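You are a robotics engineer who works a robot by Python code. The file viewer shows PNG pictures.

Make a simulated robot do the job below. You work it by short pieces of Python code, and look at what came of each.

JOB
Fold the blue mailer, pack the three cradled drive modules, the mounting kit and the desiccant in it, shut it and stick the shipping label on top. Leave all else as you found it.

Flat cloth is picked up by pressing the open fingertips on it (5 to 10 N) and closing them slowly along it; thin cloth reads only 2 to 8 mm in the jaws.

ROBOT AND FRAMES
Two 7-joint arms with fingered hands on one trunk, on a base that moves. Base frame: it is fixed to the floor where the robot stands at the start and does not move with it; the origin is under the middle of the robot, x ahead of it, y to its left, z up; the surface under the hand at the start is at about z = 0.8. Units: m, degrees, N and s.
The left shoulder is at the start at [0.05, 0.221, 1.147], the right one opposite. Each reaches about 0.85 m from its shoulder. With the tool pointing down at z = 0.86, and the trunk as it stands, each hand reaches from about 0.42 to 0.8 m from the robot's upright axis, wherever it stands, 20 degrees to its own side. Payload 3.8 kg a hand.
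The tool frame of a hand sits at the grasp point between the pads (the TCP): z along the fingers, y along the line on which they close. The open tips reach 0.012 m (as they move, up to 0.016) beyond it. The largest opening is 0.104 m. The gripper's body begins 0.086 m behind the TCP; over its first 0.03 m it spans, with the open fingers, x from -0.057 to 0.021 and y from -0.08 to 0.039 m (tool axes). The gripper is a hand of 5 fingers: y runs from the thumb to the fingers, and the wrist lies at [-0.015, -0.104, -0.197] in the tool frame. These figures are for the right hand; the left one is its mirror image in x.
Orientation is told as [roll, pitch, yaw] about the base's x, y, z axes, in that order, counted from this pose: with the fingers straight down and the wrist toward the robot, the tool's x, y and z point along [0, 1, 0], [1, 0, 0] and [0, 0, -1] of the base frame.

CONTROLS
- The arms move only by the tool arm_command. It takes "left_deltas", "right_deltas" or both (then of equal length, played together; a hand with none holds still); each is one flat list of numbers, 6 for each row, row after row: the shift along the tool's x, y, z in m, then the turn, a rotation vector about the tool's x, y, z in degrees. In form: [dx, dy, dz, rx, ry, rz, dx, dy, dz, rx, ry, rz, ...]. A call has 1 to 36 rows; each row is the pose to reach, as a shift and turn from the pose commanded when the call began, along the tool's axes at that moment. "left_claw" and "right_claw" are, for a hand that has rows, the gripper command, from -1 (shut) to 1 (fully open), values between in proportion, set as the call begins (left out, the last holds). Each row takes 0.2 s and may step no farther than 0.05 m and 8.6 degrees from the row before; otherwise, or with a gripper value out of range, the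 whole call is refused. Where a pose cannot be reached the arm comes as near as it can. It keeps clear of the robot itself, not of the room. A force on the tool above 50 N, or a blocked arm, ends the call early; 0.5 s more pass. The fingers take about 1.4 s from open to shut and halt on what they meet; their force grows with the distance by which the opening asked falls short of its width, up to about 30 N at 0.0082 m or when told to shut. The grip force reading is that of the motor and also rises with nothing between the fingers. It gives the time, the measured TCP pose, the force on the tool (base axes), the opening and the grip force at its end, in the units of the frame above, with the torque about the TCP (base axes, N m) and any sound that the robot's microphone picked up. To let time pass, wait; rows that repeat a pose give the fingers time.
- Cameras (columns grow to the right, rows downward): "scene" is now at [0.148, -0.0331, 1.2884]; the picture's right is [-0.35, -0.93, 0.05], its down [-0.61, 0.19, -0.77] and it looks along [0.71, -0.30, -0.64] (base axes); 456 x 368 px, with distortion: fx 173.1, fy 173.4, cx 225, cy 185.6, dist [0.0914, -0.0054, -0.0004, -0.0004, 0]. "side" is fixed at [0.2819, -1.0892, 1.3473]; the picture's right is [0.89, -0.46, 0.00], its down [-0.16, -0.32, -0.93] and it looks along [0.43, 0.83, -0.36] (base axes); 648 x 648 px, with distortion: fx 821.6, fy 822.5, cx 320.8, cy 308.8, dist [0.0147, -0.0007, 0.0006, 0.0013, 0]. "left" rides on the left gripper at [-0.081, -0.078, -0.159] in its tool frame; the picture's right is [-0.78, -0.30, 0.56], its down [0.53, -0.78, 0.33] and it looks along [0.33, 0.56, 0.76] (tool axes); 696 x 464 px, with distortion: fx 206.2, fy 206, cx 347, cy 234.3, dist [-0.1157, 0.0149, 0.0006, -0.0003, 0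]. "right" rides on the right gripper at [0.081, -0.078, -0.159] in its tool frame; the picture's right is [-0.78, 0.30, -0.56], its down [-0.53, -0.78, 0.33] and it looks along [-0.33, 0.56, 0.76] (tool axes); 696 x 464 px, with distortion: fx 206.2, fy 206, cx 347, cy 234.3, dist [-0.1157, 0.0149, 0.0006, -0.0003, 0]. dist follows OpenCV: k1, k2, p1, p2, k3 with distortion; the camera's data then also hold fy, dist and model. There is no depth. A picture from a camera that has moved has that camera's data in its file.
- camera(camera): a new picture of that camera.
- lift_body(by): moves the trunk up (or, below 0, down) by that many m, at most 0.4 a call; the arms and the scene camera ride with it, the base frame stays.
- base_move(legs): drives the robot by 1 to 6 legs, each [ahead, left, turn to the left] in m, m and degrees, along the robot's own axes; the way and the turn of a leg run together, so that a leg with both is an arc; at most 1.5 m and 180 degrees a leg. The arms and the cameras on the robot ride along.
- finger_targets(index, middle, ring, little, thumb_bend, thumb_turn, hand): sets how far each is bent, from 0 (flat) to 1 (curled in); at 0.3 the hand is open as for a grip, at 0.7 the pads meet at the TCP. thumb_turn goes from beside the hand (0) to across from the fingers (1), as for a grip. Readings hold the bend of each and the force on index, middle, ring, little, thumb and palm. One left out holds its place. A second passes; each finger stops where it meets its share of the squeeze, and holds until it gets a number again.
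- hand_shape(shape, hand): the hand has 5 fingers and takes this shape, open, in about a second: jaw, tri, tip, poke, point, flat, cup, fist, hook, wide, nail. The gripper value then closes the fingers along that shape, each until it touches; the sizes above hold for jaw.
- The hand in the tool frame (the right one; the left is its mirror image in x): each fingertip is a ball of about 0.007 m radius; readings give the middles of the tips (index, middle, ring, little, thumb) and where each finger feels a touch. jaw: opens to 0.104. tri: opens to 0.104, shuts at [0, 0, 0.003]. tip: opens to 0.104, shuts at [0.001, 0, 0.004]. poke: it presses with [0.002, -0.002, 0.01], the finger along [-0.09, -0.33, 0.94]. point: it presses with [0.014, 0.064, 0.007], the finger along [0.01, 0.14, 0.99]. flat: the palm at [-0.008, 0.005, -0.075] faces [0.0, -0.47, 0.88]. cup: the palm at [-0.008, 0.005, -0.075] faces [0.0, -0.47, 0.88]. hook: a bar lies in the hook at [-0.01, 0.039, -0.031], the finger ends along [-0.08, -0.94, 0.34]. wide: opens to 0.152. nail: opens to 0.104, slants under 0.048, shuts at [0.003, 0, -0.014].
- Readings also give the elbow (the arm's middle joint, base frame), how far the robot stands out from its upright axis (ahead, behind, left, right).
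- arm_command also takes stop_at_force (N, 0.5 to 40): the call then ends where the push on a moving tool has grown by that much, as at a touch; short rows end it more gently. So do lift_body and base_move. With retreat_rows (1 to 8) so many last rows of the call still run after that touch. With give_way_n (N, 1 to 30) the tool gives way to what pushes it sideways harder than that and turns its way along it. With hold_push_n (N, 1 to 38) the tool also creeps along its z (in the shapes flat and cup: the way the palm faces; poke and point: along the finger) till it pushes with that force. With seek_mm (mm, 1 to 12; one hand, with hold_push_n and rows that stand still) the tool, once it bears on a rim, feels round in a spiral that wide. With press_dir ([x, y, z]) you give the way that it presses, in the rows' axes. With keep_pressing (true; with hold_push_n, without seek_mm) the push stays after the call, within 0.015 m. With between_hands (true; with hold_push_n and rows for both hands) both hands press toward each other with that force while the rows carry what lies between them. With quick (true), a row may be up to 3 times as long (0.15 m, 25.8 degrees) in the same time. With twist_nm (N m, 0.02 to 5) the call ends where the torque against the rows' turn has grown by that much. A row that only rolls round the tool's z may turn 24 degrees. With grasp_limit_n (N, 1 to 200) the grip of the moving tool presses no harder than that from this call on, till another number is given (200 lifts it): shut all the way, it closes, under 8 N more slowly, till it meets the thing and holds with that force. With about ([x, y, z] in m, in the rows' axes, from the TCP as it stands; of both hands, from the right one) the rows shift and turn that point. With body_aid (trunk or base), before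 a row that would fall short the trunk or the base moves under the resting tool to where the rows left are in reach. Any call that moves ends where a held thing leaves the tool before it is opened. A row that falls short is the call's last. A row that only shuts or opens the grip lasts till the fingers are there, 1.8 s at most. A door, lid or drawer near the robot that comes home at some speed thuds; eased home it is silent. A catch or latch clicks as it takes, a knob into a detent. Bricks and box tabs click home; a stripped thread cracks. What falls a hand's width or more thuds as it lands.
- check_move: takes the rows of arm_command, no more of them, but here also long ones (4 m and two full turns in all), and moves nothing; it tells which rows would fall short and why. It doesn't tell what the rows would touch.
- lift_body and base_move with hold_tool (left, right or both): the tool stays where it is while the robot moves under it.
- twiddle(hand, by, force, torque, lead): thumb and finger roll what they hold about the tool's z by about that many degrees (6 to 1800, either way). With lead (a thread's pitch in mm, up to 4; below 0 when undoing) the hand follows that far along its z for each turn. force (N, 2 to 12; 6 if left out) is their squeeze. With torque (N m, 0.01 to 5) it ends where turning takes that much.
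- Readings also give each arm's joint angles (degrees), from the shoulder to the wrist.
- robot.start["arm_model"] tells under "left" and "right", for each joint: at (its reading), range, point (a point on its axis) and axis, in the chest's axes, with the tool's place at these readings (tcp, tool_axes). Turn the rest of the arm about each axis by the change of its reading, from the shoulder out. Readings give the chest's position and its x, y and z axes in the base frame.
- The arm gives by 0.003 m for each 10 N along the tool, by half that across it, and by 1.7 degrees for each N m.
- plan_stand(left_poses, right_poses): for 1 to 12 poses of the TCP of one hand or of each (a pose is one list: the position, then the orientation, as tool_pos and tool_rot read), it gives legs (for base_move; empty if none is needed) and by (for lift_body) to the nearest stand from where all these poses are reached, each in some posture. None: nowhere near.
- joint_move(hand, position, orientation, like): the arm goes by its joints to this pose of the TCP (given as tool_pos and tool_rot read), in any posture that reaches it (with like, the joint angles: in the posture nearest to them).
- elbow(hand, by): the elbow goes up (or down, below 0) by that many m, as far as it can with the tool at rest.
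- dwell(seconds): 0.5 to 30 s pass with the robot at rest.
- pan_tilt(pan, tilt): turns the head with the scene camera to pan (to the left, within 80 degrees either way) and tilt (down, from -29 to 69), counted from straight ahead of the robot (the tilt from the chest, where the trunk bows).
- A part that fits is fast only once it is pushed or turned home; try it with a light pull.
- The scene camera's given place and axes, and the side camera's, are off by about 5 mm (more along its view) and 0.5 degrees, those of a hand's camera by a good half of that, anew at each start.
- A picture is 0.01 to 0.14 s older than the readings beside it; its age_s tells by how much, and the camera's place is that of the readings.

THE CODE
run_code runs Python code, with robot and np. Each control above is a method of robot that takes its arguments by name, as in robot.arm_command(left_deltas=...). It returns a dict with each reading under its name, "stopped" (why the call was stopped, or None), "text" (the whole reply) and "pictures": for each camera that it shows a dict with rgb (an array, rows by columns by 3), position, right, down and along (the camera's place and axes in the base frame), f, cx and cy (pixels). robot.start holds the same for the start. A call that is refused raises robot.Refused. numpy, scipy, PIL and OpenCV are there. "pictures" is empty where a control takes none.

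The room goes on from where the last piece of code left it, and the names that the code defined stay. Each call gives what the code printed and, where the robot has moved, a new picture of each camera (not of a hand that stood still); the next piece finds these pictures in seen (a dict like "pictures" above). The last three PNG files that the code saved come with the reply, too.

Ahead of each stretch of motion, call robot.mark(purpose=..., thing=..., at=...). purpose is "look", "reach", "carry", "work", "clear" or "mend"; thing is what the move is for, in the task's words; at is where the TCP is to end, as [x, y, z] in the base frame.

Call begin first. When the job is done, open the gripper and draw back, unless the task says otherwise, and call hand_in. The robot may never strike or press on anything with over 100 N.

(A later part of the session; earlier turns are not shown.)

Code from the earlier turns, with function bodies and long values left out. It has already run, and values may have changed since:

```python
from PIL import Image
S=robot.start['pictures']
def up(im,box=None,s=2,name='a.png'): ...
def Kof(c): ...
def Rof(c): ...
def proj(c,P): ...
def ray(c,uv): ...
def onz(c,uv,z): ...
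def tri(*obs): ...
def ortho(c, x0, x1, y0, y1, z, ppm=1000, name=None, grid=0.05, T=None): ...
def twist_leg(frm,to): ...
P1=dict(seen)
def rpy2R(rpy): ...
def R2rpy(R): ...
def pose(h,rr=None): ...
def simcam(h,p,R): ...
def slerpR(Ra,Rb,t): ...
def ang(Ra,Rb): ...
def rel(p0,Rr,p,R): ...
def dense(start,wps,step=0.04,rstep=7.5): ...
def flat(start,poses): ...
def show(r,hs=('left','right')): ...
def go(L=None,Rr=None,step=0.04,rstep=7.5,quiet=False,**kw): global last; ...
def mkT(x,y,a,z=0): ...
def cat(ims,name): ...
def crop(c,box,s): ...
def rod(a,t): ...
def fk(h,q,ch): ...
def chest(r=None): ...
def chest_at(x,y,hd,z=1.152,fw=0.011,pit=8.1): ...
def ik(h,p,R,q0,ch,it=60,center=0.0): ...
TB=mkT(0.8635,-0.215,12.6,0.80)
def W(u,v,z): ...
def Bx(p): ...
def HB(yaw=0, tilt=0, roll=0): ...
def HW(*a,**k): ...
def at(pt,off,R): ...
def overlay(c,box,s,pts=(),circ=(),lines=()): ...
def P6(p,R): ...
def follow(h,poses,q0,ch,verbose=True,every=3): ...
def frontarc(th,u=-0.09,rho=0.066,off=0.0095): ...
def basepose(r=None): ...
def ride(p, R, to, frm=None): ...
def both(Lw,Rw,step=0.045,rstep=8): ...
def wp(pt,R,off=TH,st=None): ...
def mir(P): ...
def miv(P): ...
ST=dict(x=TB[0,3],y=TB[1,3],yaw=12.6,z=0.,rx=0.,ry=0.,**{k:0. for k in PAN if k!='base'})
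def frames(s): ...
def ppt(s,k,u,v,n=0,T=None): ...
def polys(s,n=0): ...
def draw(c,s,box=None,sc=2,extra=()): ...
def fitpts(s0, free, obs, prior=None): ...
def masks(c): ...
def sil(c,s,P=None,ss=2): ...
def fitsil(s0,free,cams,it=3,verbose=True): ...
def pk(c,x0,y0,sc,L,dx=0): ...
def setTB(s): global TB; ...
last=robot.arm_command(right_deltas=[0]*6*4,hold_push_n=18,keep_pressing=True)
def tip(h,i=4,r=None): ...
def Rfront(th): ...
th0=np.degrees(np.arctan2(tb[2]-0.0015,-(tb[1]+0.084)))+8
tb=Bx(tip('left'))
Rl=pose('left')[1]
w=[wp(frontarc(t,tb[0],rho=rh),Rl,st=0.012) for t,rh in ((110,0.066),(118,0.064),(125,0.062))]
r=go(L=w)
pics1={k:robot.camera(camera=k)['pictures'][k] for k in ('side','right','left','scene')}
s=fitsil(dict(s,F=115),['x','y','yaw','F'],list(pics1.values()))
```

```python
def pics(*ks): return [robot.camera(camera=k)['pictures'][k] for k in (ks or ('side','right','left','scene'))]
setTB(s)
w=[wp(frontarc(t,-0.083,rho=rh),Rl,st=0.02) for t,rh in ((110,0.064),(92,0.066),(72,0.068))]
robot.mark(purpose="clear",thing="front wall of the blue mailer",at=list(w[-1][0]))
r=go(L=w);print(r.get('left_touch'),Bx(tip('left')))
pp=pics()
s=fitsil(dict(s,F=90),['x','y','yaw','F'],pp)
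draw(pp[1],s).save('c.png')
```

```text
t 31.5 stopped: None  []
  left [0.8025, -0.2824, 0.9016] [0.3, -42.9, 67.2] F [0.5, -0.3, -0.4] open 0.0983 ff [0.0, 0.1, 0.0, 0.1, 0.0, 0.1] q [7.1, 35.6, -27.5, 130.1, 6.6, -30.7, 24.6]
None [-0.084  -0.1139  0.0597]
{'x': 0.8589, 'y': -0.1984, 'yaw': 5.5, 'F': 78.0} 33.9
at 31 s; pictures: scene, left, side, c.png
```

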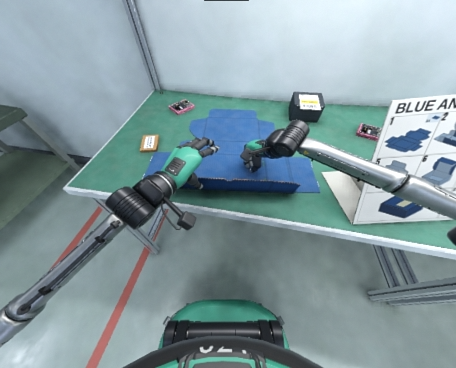

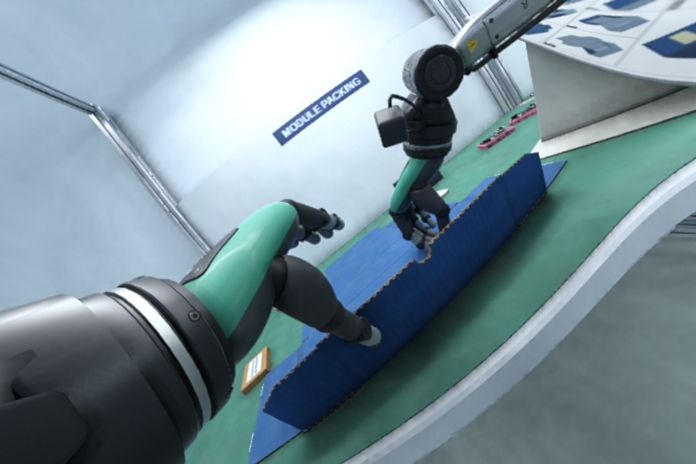

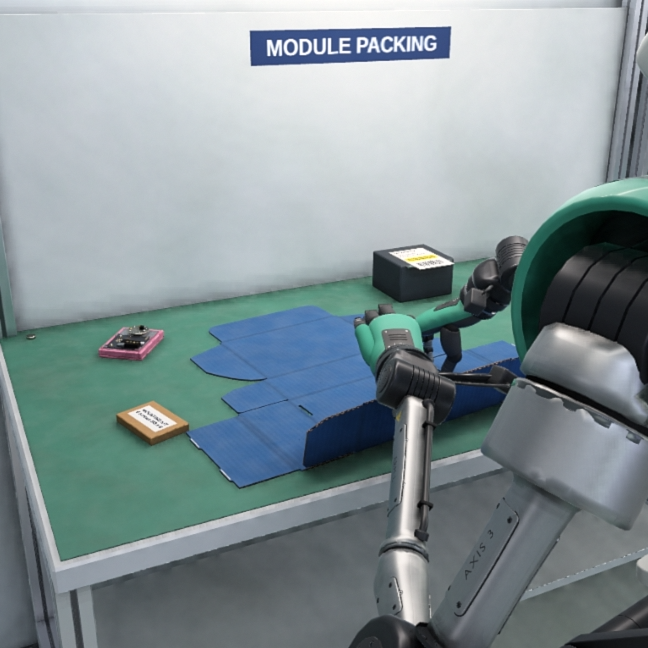

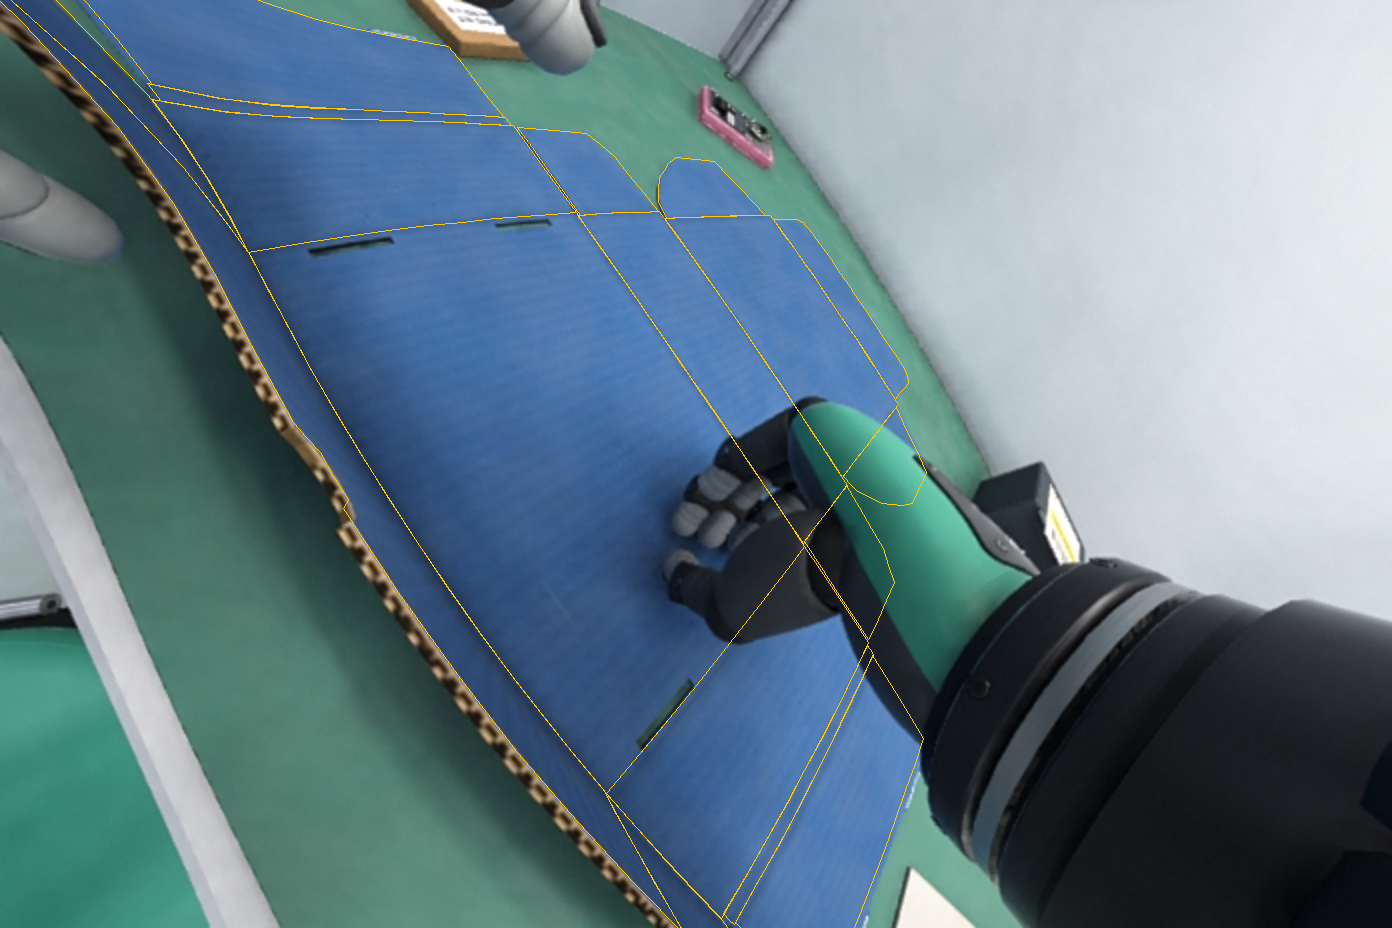

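```python
print(last['left_fingertips'],last['left_bend'])
setTB(s)
pr,Rr_=pose('right');b=Bx(pr)
robot.mark(purpose="work",thing="hold the blue mailer down",at=list(W(0.06,0.045,0.014)))
r=go(Rr=[(W(b[0],b[1],0.026),HW(25),0.015),(W(0.06,0.045,0.026),HW(25),0.03),(W(0.06,0.045,0.017),HW(25),0.015)],right_claw=-0.6)
last=robot.arm_command(right_deltas=[0]*6*4,hold_push_n=18,keep_pressing=True);show(last)
THl=np.array(last['left_fingertips'][4]);Rl=pose('left')[1]
w=[wp(frontarc(t,-0.083,rho=rh),Rl,THl,st=0.02) for t,rh in ((88,0.066),(102,0.065),(115,0.064),(128,0.063),(141,0.062))]
robot.mark(purpose="work",thing="front wall of the blue mailer",at=list(w[-1][0]))
r=go(L=w);show(r,['right']);print(r.get('left_touch'),Bx(tip('left')))
pp=pics()
s=fitsil(dict(s,F=138),['x','y','yaw','F'],pp)
draw(pp[1],s).save('c.png')
```

```text
[[-0.0056, 0.0582, 0.0028], [0.0107, 0.0587, 0.004], [0.0278, 0.0598, 0.0004], [0.0427, 0.057, -0.019], [0.0002, -0.0598, 0.0016]] [0.3, 0.3, 0.3, 0.3, 0.34, 0.97]
t 32.8 stopped: None  []
  right [0.9148, -0.1491, 0.8154] [0.1, 0.7, 121.0] F [2.0, -2.3, 18.3] open 0.0215 ff [2.4, 1.2, 0.1, 0.0, 15.6, 0.0] q [65.7, 33.8, -67.4, 87.3, -133.6, 59.2, -150.3]
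t 34.1 stopped: None  []
  left [0.8022, -0.2821, 0.9013] [0.1, -42.8, 67.1] F [-0.4, -0.2, 0.5] open 0.0984 ff [0.0, 0.0, 0.0, 0.0, 0.1, 0.1] q [7.2, 35.7, -27.5, 129.9, 6.8, -30.6, 24.6]
  right [0.9151, -0.1482, 0.8132] [0.1, 0.6, 121.0] F [-1.0, 1.2, 13.0] open 0.0205 ff [10.9, 0.5, 0.0, 0.1, 1.9, 0.1] q [65.8, 33.8, -67.4, 87.3, -133.7, 59.1, -150.2]
t 34.8 stopped: stopped in row 2 (right hand): the held thing left the tool; the commanded pose is now the measured one  []
  left [0.8026, -0.281, 0.9034] [0.3, -42.9, 67.2] F [-0.6, 0.1, 0.1] open 0.0984 ff [0.0, 0.1, 0.0, 0.0, 0.2, 0.0] q [7.5, 35.7, -27.5, 129.9, 7.0, -30.7, 24.5]
t 34.8 stopped: stopped in row 2 (right hand): the held thing left the tool; the commanded pose is now the measured one  []
  right [0.9147, -0.1486, 0.8143] [0.0, 0.0, 120.9] F [1.4, 0.5, 17.1] open 0.0211 ff [5.6, 4.3, 0.1, 0.0, 6.9, 0.1] q [65.5, 34.0, -67.4, 87.6, -134.3, 58.6, -149.9]
None [-0.0844 -0.1143  0.0615]
{'x': 0.8581, 'y': -0.1977, 'yaw': 5.5, 'F': 79.1} 34.96
at 35 s; pictures: scene, right, side, c.png
```

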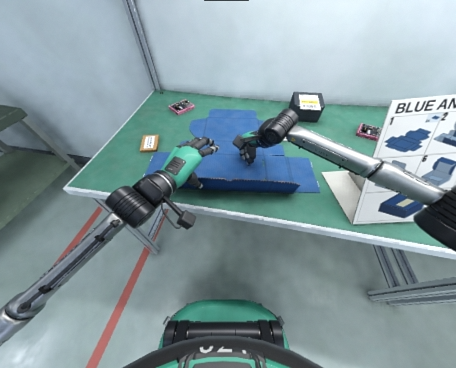

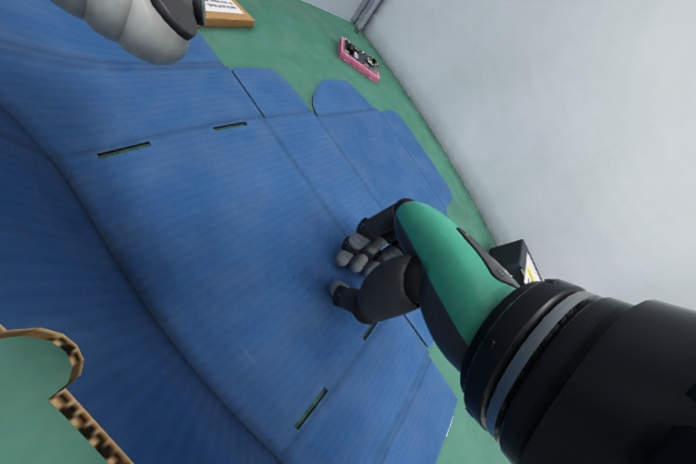

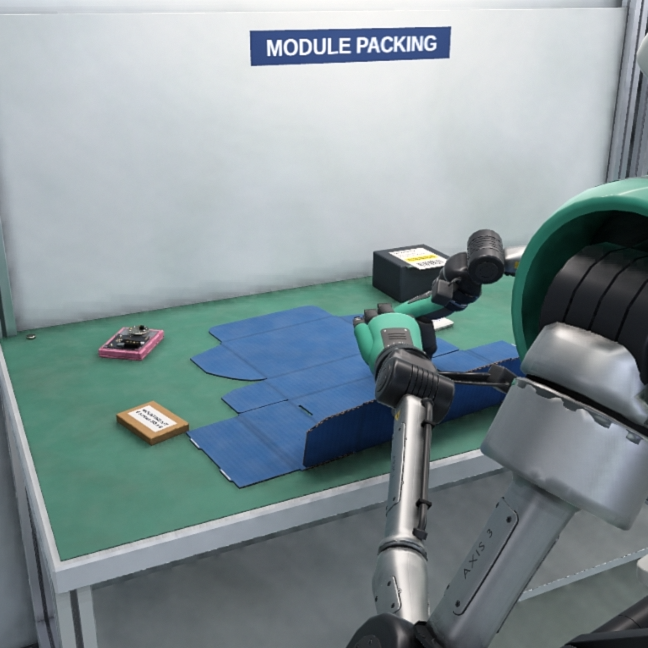

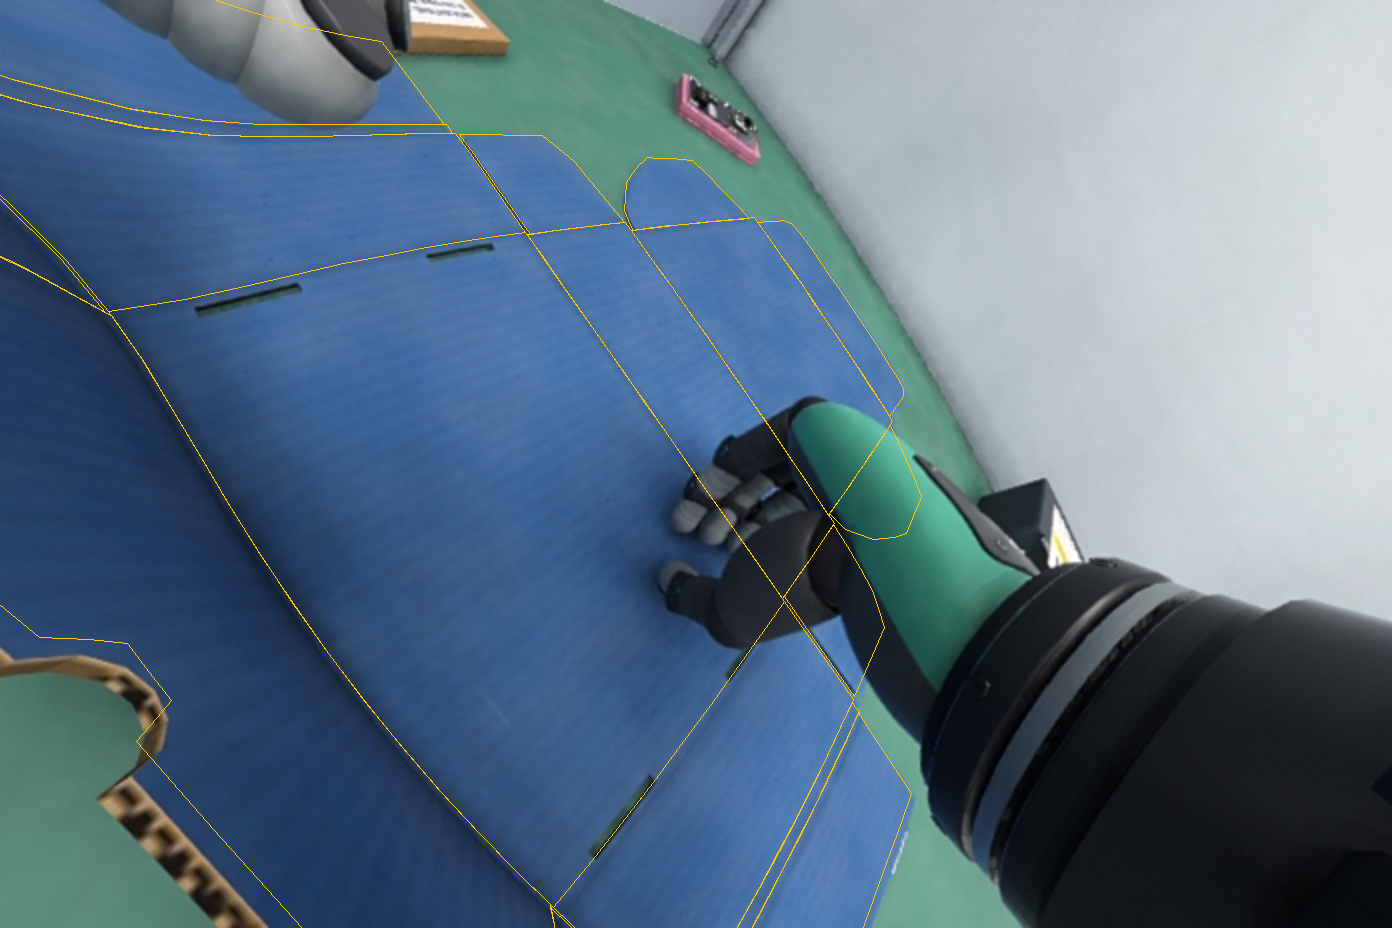

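```python
print([l for l in last['text'].split('\n') if 'press' in l])
if 'right_still pressing with' not in last:
    last=robot.arm_command(right_deltas=[0]*6*2,hold_push_n=17,keep_pressing=True);show(last)
Rl=pose('left')[1]
w=[wp(frontarc(t,-0.083,rho=rh),Rl,THl,st=0.02) for t,rh in ((88,0.066),(102,0.065),(115,0.064),(128,0.063),(141,0.062))]
robot.mark(purpose="work",thing="front wall of the blue mailer",at=list(w[-1][0]))
r=go(L=w);show(r,['right']);print(r.get('left_touch'),Bx(tip('left')))
pp=pics()
s=fitsil(dict(s,F=138),['x','y','yaw','F'],pp)
draw(pp[1],s).save('c.png')
```

```text
['right_still pressing with: 18']
t 36.3 stopped: None  []
  left [0.7965, -0.2118, 0.8919] [-0.2, -42.4, 67.4] F [0.7, -5.8, 4.6] open 0.0975 ff [0.0, 0.0, 0.1, 0.0, 7.2, 0.0] q [21.4, 32.5, -32.6, 114.8, 13.7, -27.9, 21.8]
t 36.3 stopped: None  []
  right [0.9137, -0.1476, 0.8159] [0.0, -0.1, 121.0] F [-0.3, 2.4, 17.5] open 0.0193 ff [4.9, 4.2, 0.1, 0.0, 8.7, 0.0] q [65.6, 33.9, -67.3, 87.5, -134.1, 58.6, -150.0]
[None, None, None, None, [0.0031, -0.0676, 0.0065]] [-0.0825 -0.0476  0.0493]
{'x': 0.8585, 'y': -0.1992, 'yaw': 5.7, 'F': 134.6} 37.14
at 36 s; pictures: scene, left, side, c.png
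```

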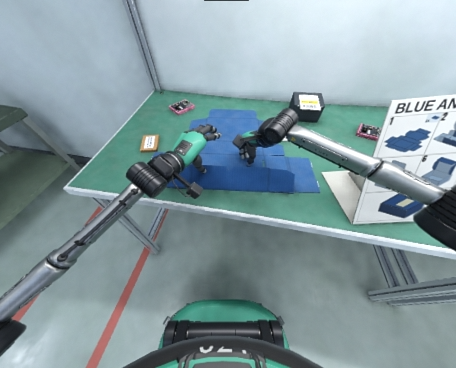

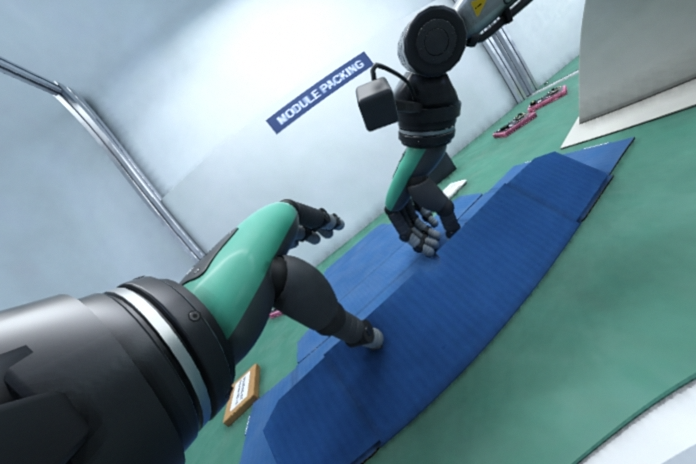

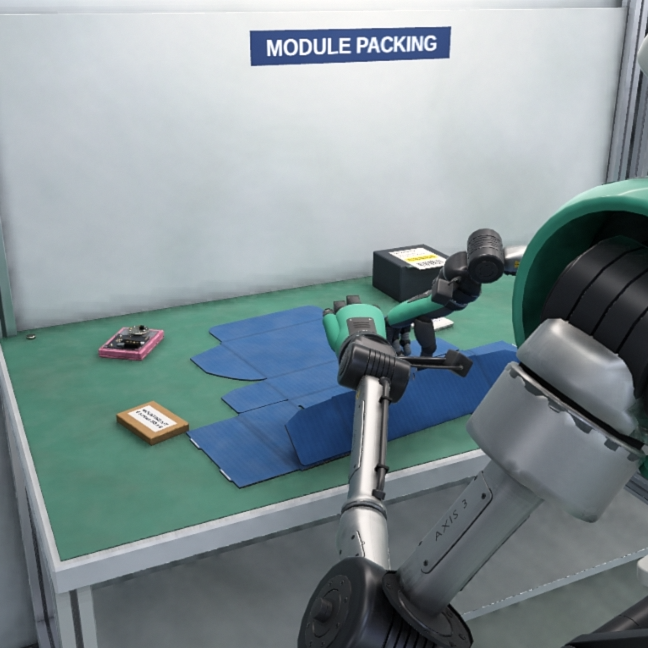

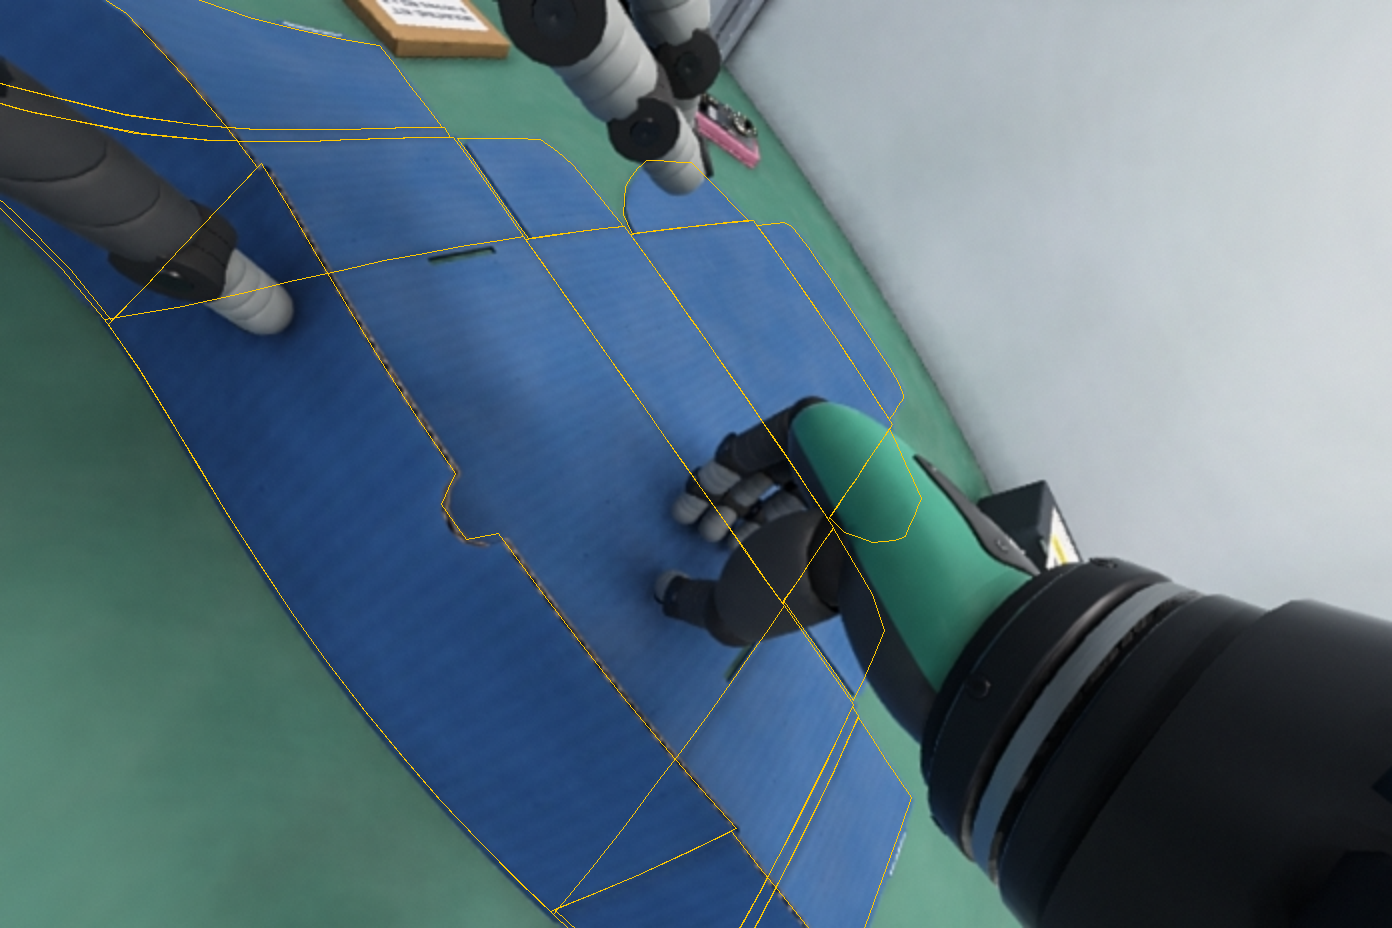

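```python
def cmdpose(h):
    p,R=pose(h);F=np.array(last[h+'_contact_force'],float)
    if np.linalg.norm(F)<2.5: return p,R
    f=R.T@F;return p-R@(f*np.array([0.00015,0.00015,0.0003])),R
def go(L=None,Rr=None,step=0.04,rstep=7.5,quiet=False,check=False,**kw):
    global last
    P={}
    if L is not None: P['left']=dense(cmdpose('left'),L,step,rstep)
    if Rr is not None: P['right']=dense(cmdpose('right'),Rr,step,rstep)
    n=max(len(v) for v in P.values());d={}
    for h,v in P.items():
        if len(v)<n: v+= [v[-1]]*(n-len(v))
        d[h+'_deltas']=flat(cmdpose(h),v)
    ck=robot.check_move(**d)['text']
    if check or 'every row' not in ck:
        print('CHECK',n,'rows:',ck[:600])
        if check: return 'every row' in ck
        raise RuntimeError('not in reach')
    last=robot.arm_command(**d,**kw)
    if not quiet: show(last,list(P))
    return last
setTB(s)
w=[wp(frontarc(t,-0.083,rho=rh),Rl,THl,st=0.02) for t,rh in ((120,0.063),(100,0.066),(80,0.068))]+[wp(W(-0.17,-0.15,0.11),Rl,THl)]
robot.mark(purpose="clear",thing="front wall of the blue mailer",at=list(w[-1][0]))
r=go(L=w)
pp=pics()
s=fitsil(dict(s,F=88),['x','y','yaw','F','eFL','eFR'],pp)
draw(pp[1],s).save('c.png')
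```

```text
t 39.4 stopped: None  []
  left [0.7212, -0.3262, 0.9487] [0.6, -43.4, 67.1] F [0.1, 0.2, -0.1] open 0.102 ff [0.1, 0.0, 0.0, 0.1, 0.0, 0.1] q [-9.7, 55.7, -4.4, 140.9, 19.8, -23.6, 30.3]
{'x': 0.857, 'y': -0.1984, 'yaw': 5.4, 'F': 88.8, 'eFL': 2.2, 'eFR': 0.8} 33.71
at 39 s; pictures: scene, left, side, c.png
```

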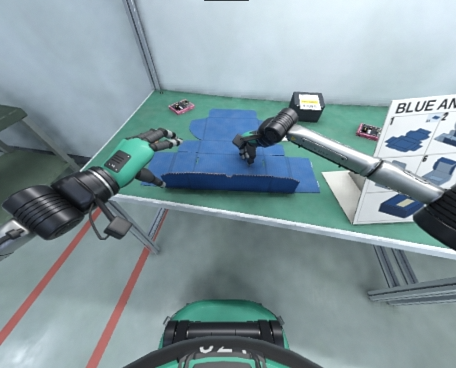

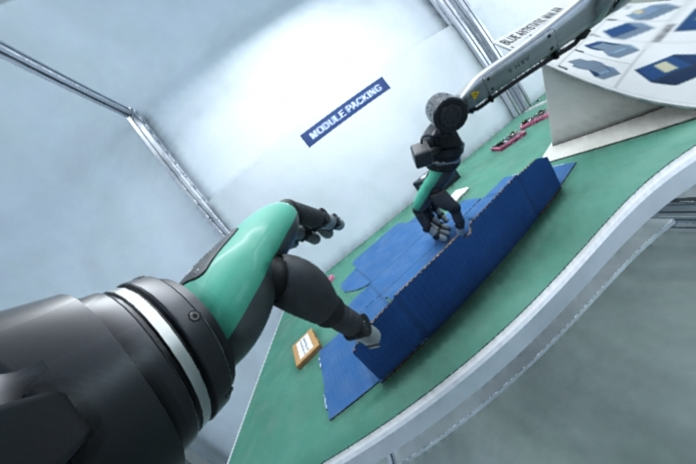

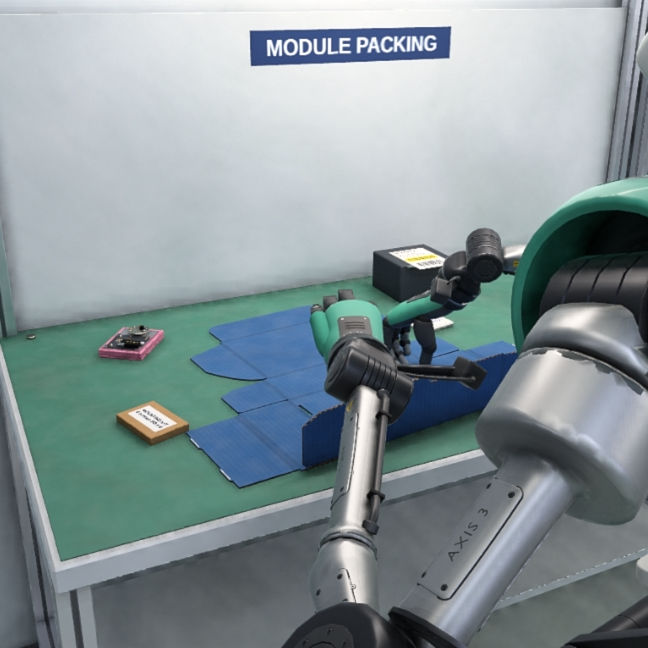

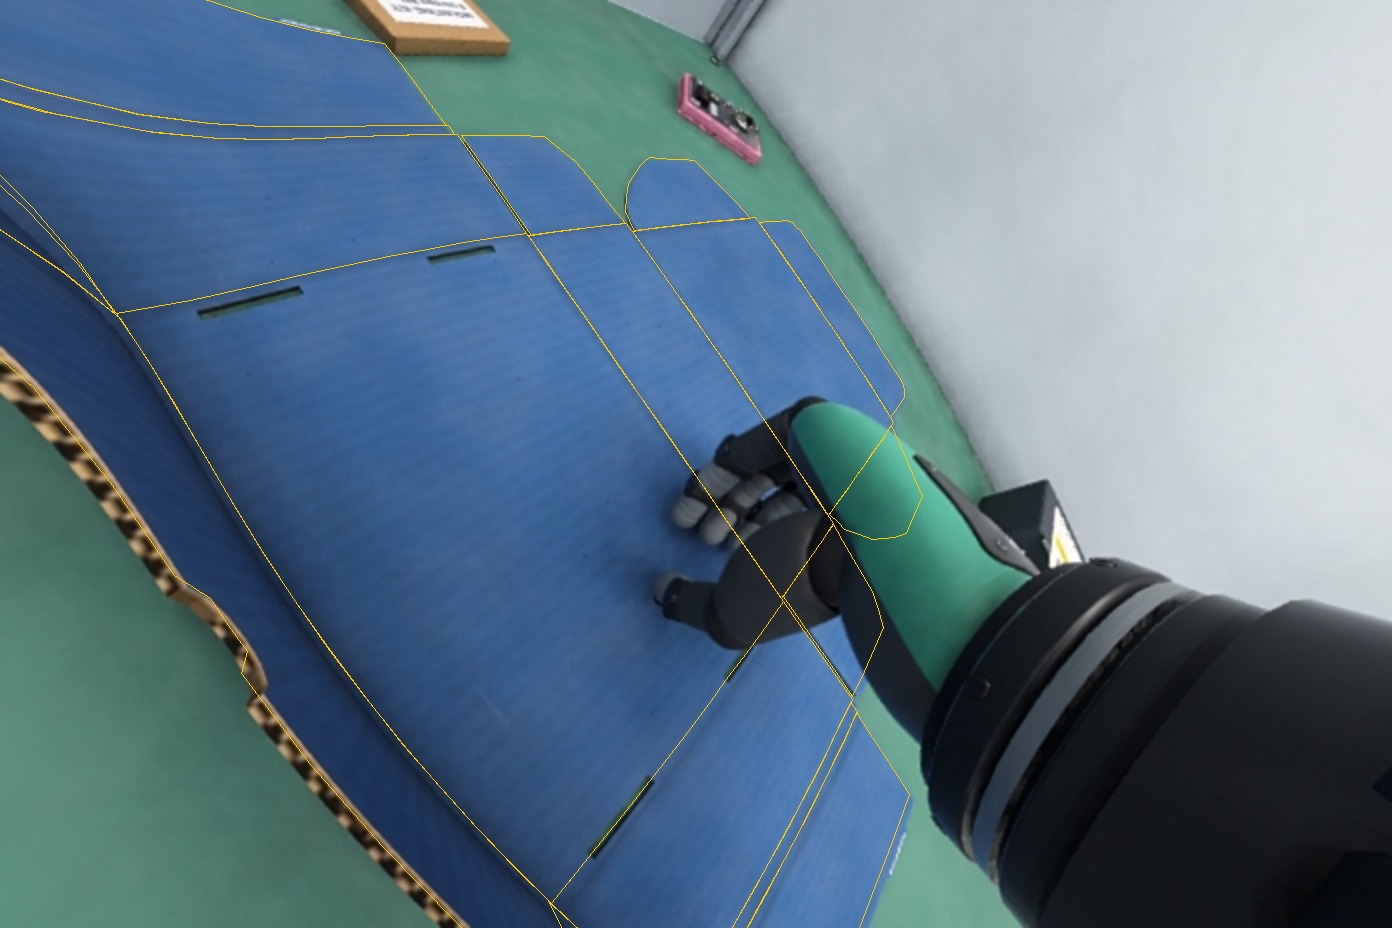

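```python
s.update(eFL=0,eFR=0,F=88);setTB(s)
ims=[ortho(c,0.4,1.25,-0.42,-0.28,0.8,1800,grid=0.02) for c in (pp[2],P1['left'],P1['right'],S['side'],pp[3])]
o=Image.new('RGB',(ims[0].width,sum(i.height for i in ims)));y=0
for i in ims:o.paste(i,(0,y));y+=i.height
o.save('a.png')
```

```text
at 39 s; pictures: a.png
```

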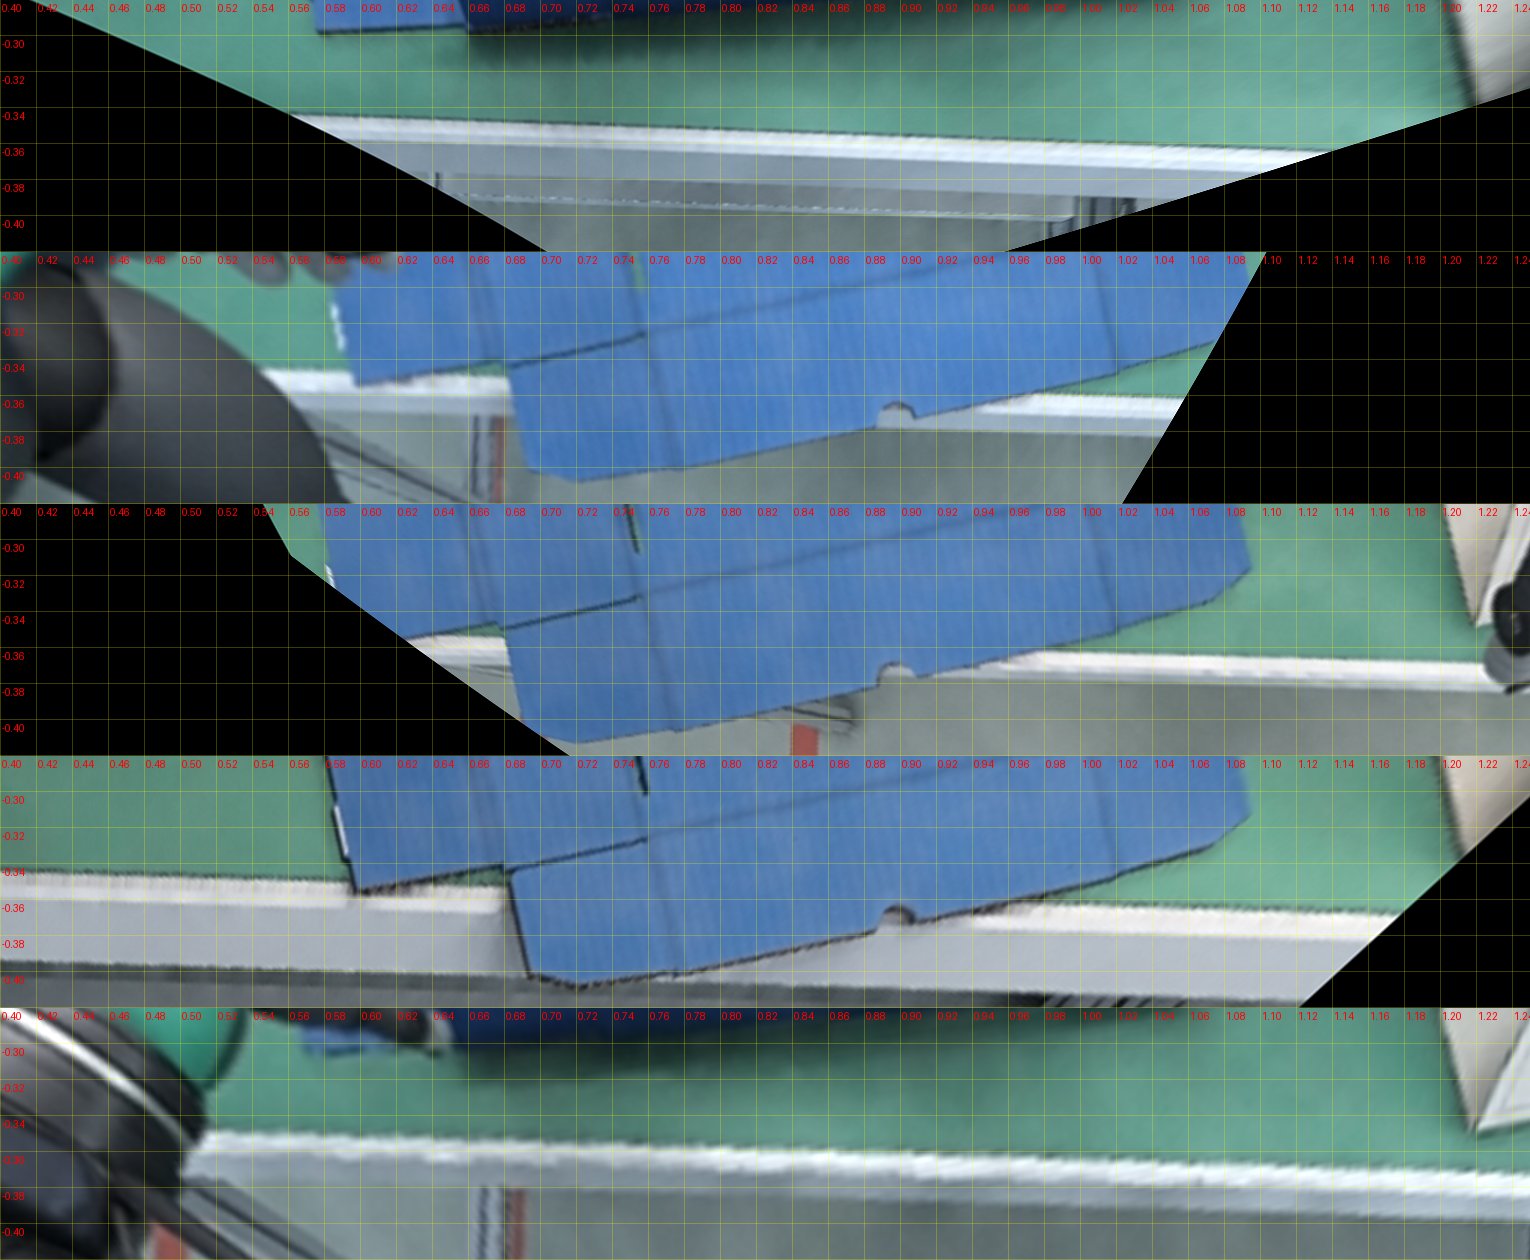

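```python
robot.mark(purpose="reach",thing="lid of the blue mailer",at=[0.52,-0.13,0.86])
last=robot.hand_shape(shape='flat',hand='left');print(last['left_fingertips'],last['left_bend'])
IXf=np.array(last['left_fingertips'][0])
TB1=TB.copy();TB2=mkT(0.79,-0.312,-1.9,0.8)
TB=TB2
def backarc(th,u,r=0.145,off=0.010):
    t=np.radians(th);return W(u,0.084+r*np.cos(t)+off*np.sin(t),0.0015+r*np.sin(t)-off*np.cos(t))
def Rback(th): return HW(-70-th*0.1,24-th*0.05)
for ru,rv,hd in [(-0.1,-0.46,80),(-0.08,-0.48,85)]:
    b=W(ru,rv,0);ch=chest_at(b[0],b[1],hd);print('stand',b,hd)
    q0=last['left_joint angles'];s0=fk('left',q0,ch)[:2]
    wl=[wp(W(-0.24,0.2,0.045),Rback(0),IXf),wp(W(-0.1,0.23,0.04),Rback(0),IXf)]+[wp(backarc(t,-0.1),Rback(t),IXf) for t in range(30,151,20)]
    q,w_,_=follow('left',dense(s0,wl),q0,ch,every=3)
    q0=last['right_joint angles'];s0=fk('right',q0,ch)[:2]
    wr=[(W(0.11,0.04,0.05),HW(7)),(W(0.035,-0.084,0.05),HW(0)),(W(0.035,-0.1,0.04),HW(0,20)),(W(-0.02,0.0,0.015),HW(10)),(W(0.255,-0.01,0.015),HW(35))]
    q,w_,_=follow('right',dense(s0,wr),q0,ch,every=2)
TB=TB1
```

```text
[[-0.0117, 0.0956, -0.0219], [0.0104, 0.101, -0.0151], [0.032, 0.092, -0.0179], [0.0534, 0.0716, -0.0308], [-0.0478, 0.0512, -0.0454]] [0.01, 0.04, 0.05, 0.07, 0.32, 0.09]
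stand [ 0.6748 -0.7684  0.8   ] 80
    0 [ -6.  66.  -8. 133.  28. -15.  29.] e 0.0 0.0 dq 11 elb [-0.58 -0.34  0.22] wr [-0.34 -0.11  0.21]
    3 [  86.   77. -105.  106.   10.   15.   62.] e 0.0 0.0 dq 19 elb [-0.58 -0.25  0.32] wr [-0.41 -0.01  0.17]
    6 [  88.   59. -113.   68.    1.   43.   71.] e 0.0 0.0 dq 15 elb [-0.52 -0.18  0.3 ] wr [-0.47  0.1   0.14]
    9 [  85.   43. -113.   50.    1.   49.   73.] e 0.0 0.0 dq 3 elb [-0.46 -0.13  0.28] wr [-0.42  0.15  0.12]
    12 [  90.   37. -116.   53.   -2.   44.   80.] e 0.0 0.0 dq 7 elb [-0.43 -0.12  0.3 ] wr [-0.35  0.17  0.15]
    15 [ 103.   48. -122.   75.   -8.   39.   87.] e 0.0 0.0 dq 7 elb [-0.48 -0.14  0.35] wr [-0.35  0.13  0.21]
    18 [ 114.   58. -128.   95.  -17.   35.   95.] e 0.0 0.0 dq 6 elb [-0.52 -0.17  0.38] wr [-0.35  0.07  0.24]
    21 [ 119.   66. -133.  109.  -26.   30.   99.] e 0.0 0.0 dq 4 elb [-0.55 -0.21  0.38] wr [-0.35  0.01  0.23]
    24 [ 114.   69. -136.  116.  -31.   26.   96.] e 0.0 0.0 dq 2 elb [-0.56 -0.22  0.36] wr [-0.34 -0.03  0.19]
    0 [  63.   40.  -66.   97. -136.   62. -145.] e 0.0 0.0 dq 9 elb [ 0.32 -0.26  0.22] wr [ 0.12 -0.    0.23]
    2 [  60.   51.  -63.  113. -138.   67. -136.] e 0.0 0.0 dq 8 elb [ 0.36 -0.31  0.23] wr [ 0.14 -0.06  0.25]
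    4 [  56.   52.  -65.  127. -146.   76. -122.] e 0.0 0.0 dq 7 elb [ 0.36 -0.32  0.22] wr [ 0.09 -0.13  0.25]
    6 [  54.   50.  -69.  137. -154.   87. -110.] e 0.0 0.0 dq 6 elb [ 0.35 -0.31  0.21] wr [ 0.05 -0.19  0.25]
    8 [ 124.   28. -145.  142. -162.   73.  -48.] e 0.011 1.4 dq 56 elb [ 0.28 -0.21  0.44] wr [ 0.05 -0.23  0.21]
    9 [ 124.   18. -145.  142. -162.   82.  -37.] e 0.024 3.6 dq 11 elb [ 0.24 -0.19  0.45] wr [ 0.03 -0.25  0.2 ]
    10 [ 124.   22. -145.  137. -162.   67.  -47.] e 0.0 0.1 dq 15 elb [ 0.26 -0.2   0.45] wr [ 0.04 -0.21  0.2 ]
    12 [ 127.   11. -144.  115. -138.   37.  -65.] e 0.0 0.0 dq 14 elb [ 0.2  -0.19  0.47] wr [ 0.01 -0.1   0.21]
    14 [ 125.   33. -145.  118. -143.   32.  -87.] e 0.0 0.0 dq 13 elb [ 0.3  -0.23  0.44] wr [ 0.1  -0.1   0.21]
    16 [ 124.   52. -145.  116. -128.   23. -124.] e 0.0 0.0 dq 21 elb [ 0.37 -0.29  0.41] wr [ 0.19 -0.09  0.21]
    18 [ 125.   65. -145.  111.  -98.   21. -170.] e 0.005 2.6 dq 19 elb [ 0.4  -0.34  0.39] wr [ 0.27 -0.09  0.21]
    19 [ 126.   69. -145.  111.  -99.   21. -170.] e 0.02 9.8 dq 4 elb [ 0.41 -0.36  0.38] wr [ 0.3  -0.1   0.22]
stand [ 0.6941 -0.7891  0.8   ] 85
    0 [ -1.  66. -11. 132.  29. -15.  29.] e 0.0 0.0 dq 11 elb [-0.56 -0.4   0.22] wr [-0.35 -0.15  0.21]
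    3 [ 100.   70. -121.  101.   23.   18.   53.] e 0.0 0.0 dq 16 elb [-0.56 -0.28  0.33] wr [-0.42 -0.03  0.18]
    6 [  94.   44. -128.   53.   17.   51.   65.] e 0.0 0.0 dq 20 elb [-0.47 -0.18  0.31] wr [-0.47  0.1   0.14]
    9 [  80.   18. -128.   11.   18.   68.   73.] e 0.001 0.4 dq 3 elb [-0.35 -0.15  0.24] wr [-0.42  0.15  0.12]
    11 [  79.   11. -128.    8.   17.   62.   76.] e 0.004 1.1 dq 5 elb [-0.31 -0.15  0.24] wr [-0.35  0.16  0.12]
    12 [  81.    9. -129.    4.   15.   70.   79.] e 0.006 1.3 dq 7 elb [-0.31 -0.14  0.24] wr [-0.35  0.17  0.15]
    13 [  81.    8. -130.    4.   14.   76.   81.] e 0.032 7.6 dq 6 elb [-0.3  -0.14  0.24] wr [-0.33  0.17  0.15]
    14 [  82.    6. -130.    4.   13.   82.   84.] e 0.055 13.9 dq 6 elb [-0.29 -0.14  0.25] wr [-0.32  0.17  0.16]
    15 [  81.    5. -131.    4.   13.   89.   85.] e 0.08 22.0 dq 7 elb [-0.28 -0.14  0.24] wr [-0.3   0.17  0.15]
    16 [  81.    3. -131.    4.   12.   96.   87.] e 0.101 30.0 dq 7 elb [-0.28 -0.14  0.24] wr [-0.28  0.17  0.15]
    17 [  79.    1. -131.    4.   12.  102.   88.] e 0.121 38.7 dq 7 elb [-0.27 -0.15  0.23] wr [-0.26  0.16  0.13]
    18 [  78.   -1. -132.    4.   12.  109.   89.] e 0.136 47.4 dq 7 elb [-0.26 -0.15  0.23] wr [-0.24  0.16  0.12]
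    19 [  76.   -3. -130.    4.   10.  113.   88.] e 0.148 53.3 dq 4 elb [-0.25 -0.16  0.22] wr [-0.22  0.15  0.1 ]
    20 [  75.   -6. -125.    4.    4.  113.   86.] e 0.162 55.2 dq 6 elb [-0.23 -0.16  0.22] wr [-0.18  0.14  0.09]
    21 [  72.   -8. -123.    4.    1.  113.   84.] e 0.177 57.4 dq 3 elb [-0.22 -0.17  0.21] wr [-0.16  0.12  0.07]
    22 [  70.  -10. -123.    4.    0.  113.   83.] e 0.194 59.9 dq 3 elb [-0.21 -0.18  0.2 ] wr [-0.14  0.1   0.05]
    23 [  66.  -11. -123.    4.    0.  113.   80.] e 0.203 61.7 dq 3 elb [-0.2  -0.19  0.19] wr [-0.13  0.08  0.02]
    24 [  63.  -12. -123.    4.    0.  113.   78.] e 0.212 63.5 dq 3 elb [-0.2  -0.2   0.17] wr [-0.12  0.06 -0.01]
    0 [  63.   40.  -65.   97. -137.   62. -144.] e 0.0 0.0 dq 9 elb [ 0.32 -0.25  0.22] wr [ 0.1  -0.    0.23]
    2 [  59.   53.  -61.  113. -139.   68. -133.] e 0.0 0.0 dq 8 elb [ 0.37 -0.29  0.23] wr [ 0.14 -0.06  0.25]
    4 [  56.   54.  -64.  126. -147.   77. -119.] e 0.0 0.0 dq 7 elb [ 0.37 -0.3   0.22] wr [ 0.09 -0.13  0.25]
    6 [  54.   50.  -69.  136. -155.   88. -107.] e 0.0 0.0 dq 6 elb [ 0.36 -0.3   0.21] wr [ 0.05 -0.19  0.25]
    8 [ 117.   37. -138.  142. -162.   77.  -56.] e 0.002 0.2 dq 52 elb [ 0.32 -0.21  0.4 ] wr [ 0.05 -0.24  0.21]
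    9 [ 122.   22. -145.  142. -162.   84.  -39.] e 0.013 2.1 dq 18 elb [ 0.25 -0.18  0.44] wr [ 0.04 -0.26  0.2 ]
    10 [ 123.   24. -144.  135. -160.   69.  -48.] e 0.0 0.0 dq 15 elb [ 0.26 -0.19  0.44] wr [ 0.04 -0.21  0.2 ]
    12 [ 126.   15. -143.  114. -135.   40.  -67.] e 0.0 0.0 dq 14 elb [ 0.22 -0.18  0.46] wr [ 0.01 -0.1   0.21]
    14 [ 124.   36. -145.  118. -142.   34.  -87.] e 0.0 0.0 dq 11 elb [ 0.31 -0.22  0.43] wr [ 0.1  -0.1   0.21]
    16 [ 124.   56. -145.  117. -130.   26. -121.] e 0.0 0.0 dq 20 elb [ 0.38 -0.28  0.4 ] wr [ 0.19 -0.09  0.21]
    18 [ 125.   69. -145.  111.  -99.   23. -170.] e 0.002 1.0 dq 24 elb [ 0.42 -0.34  0.38] wr [ 0.28 -0.09  0.21]
    19 [ 127.   74. -145.  111. -100.   24. -170.] e 0.016 8.4 dq 5 elb [ 0.42 -0.36  0.37] wr [ 0.3  -0.1   0.22]
at 40 s; pictures: scene, left, side
```

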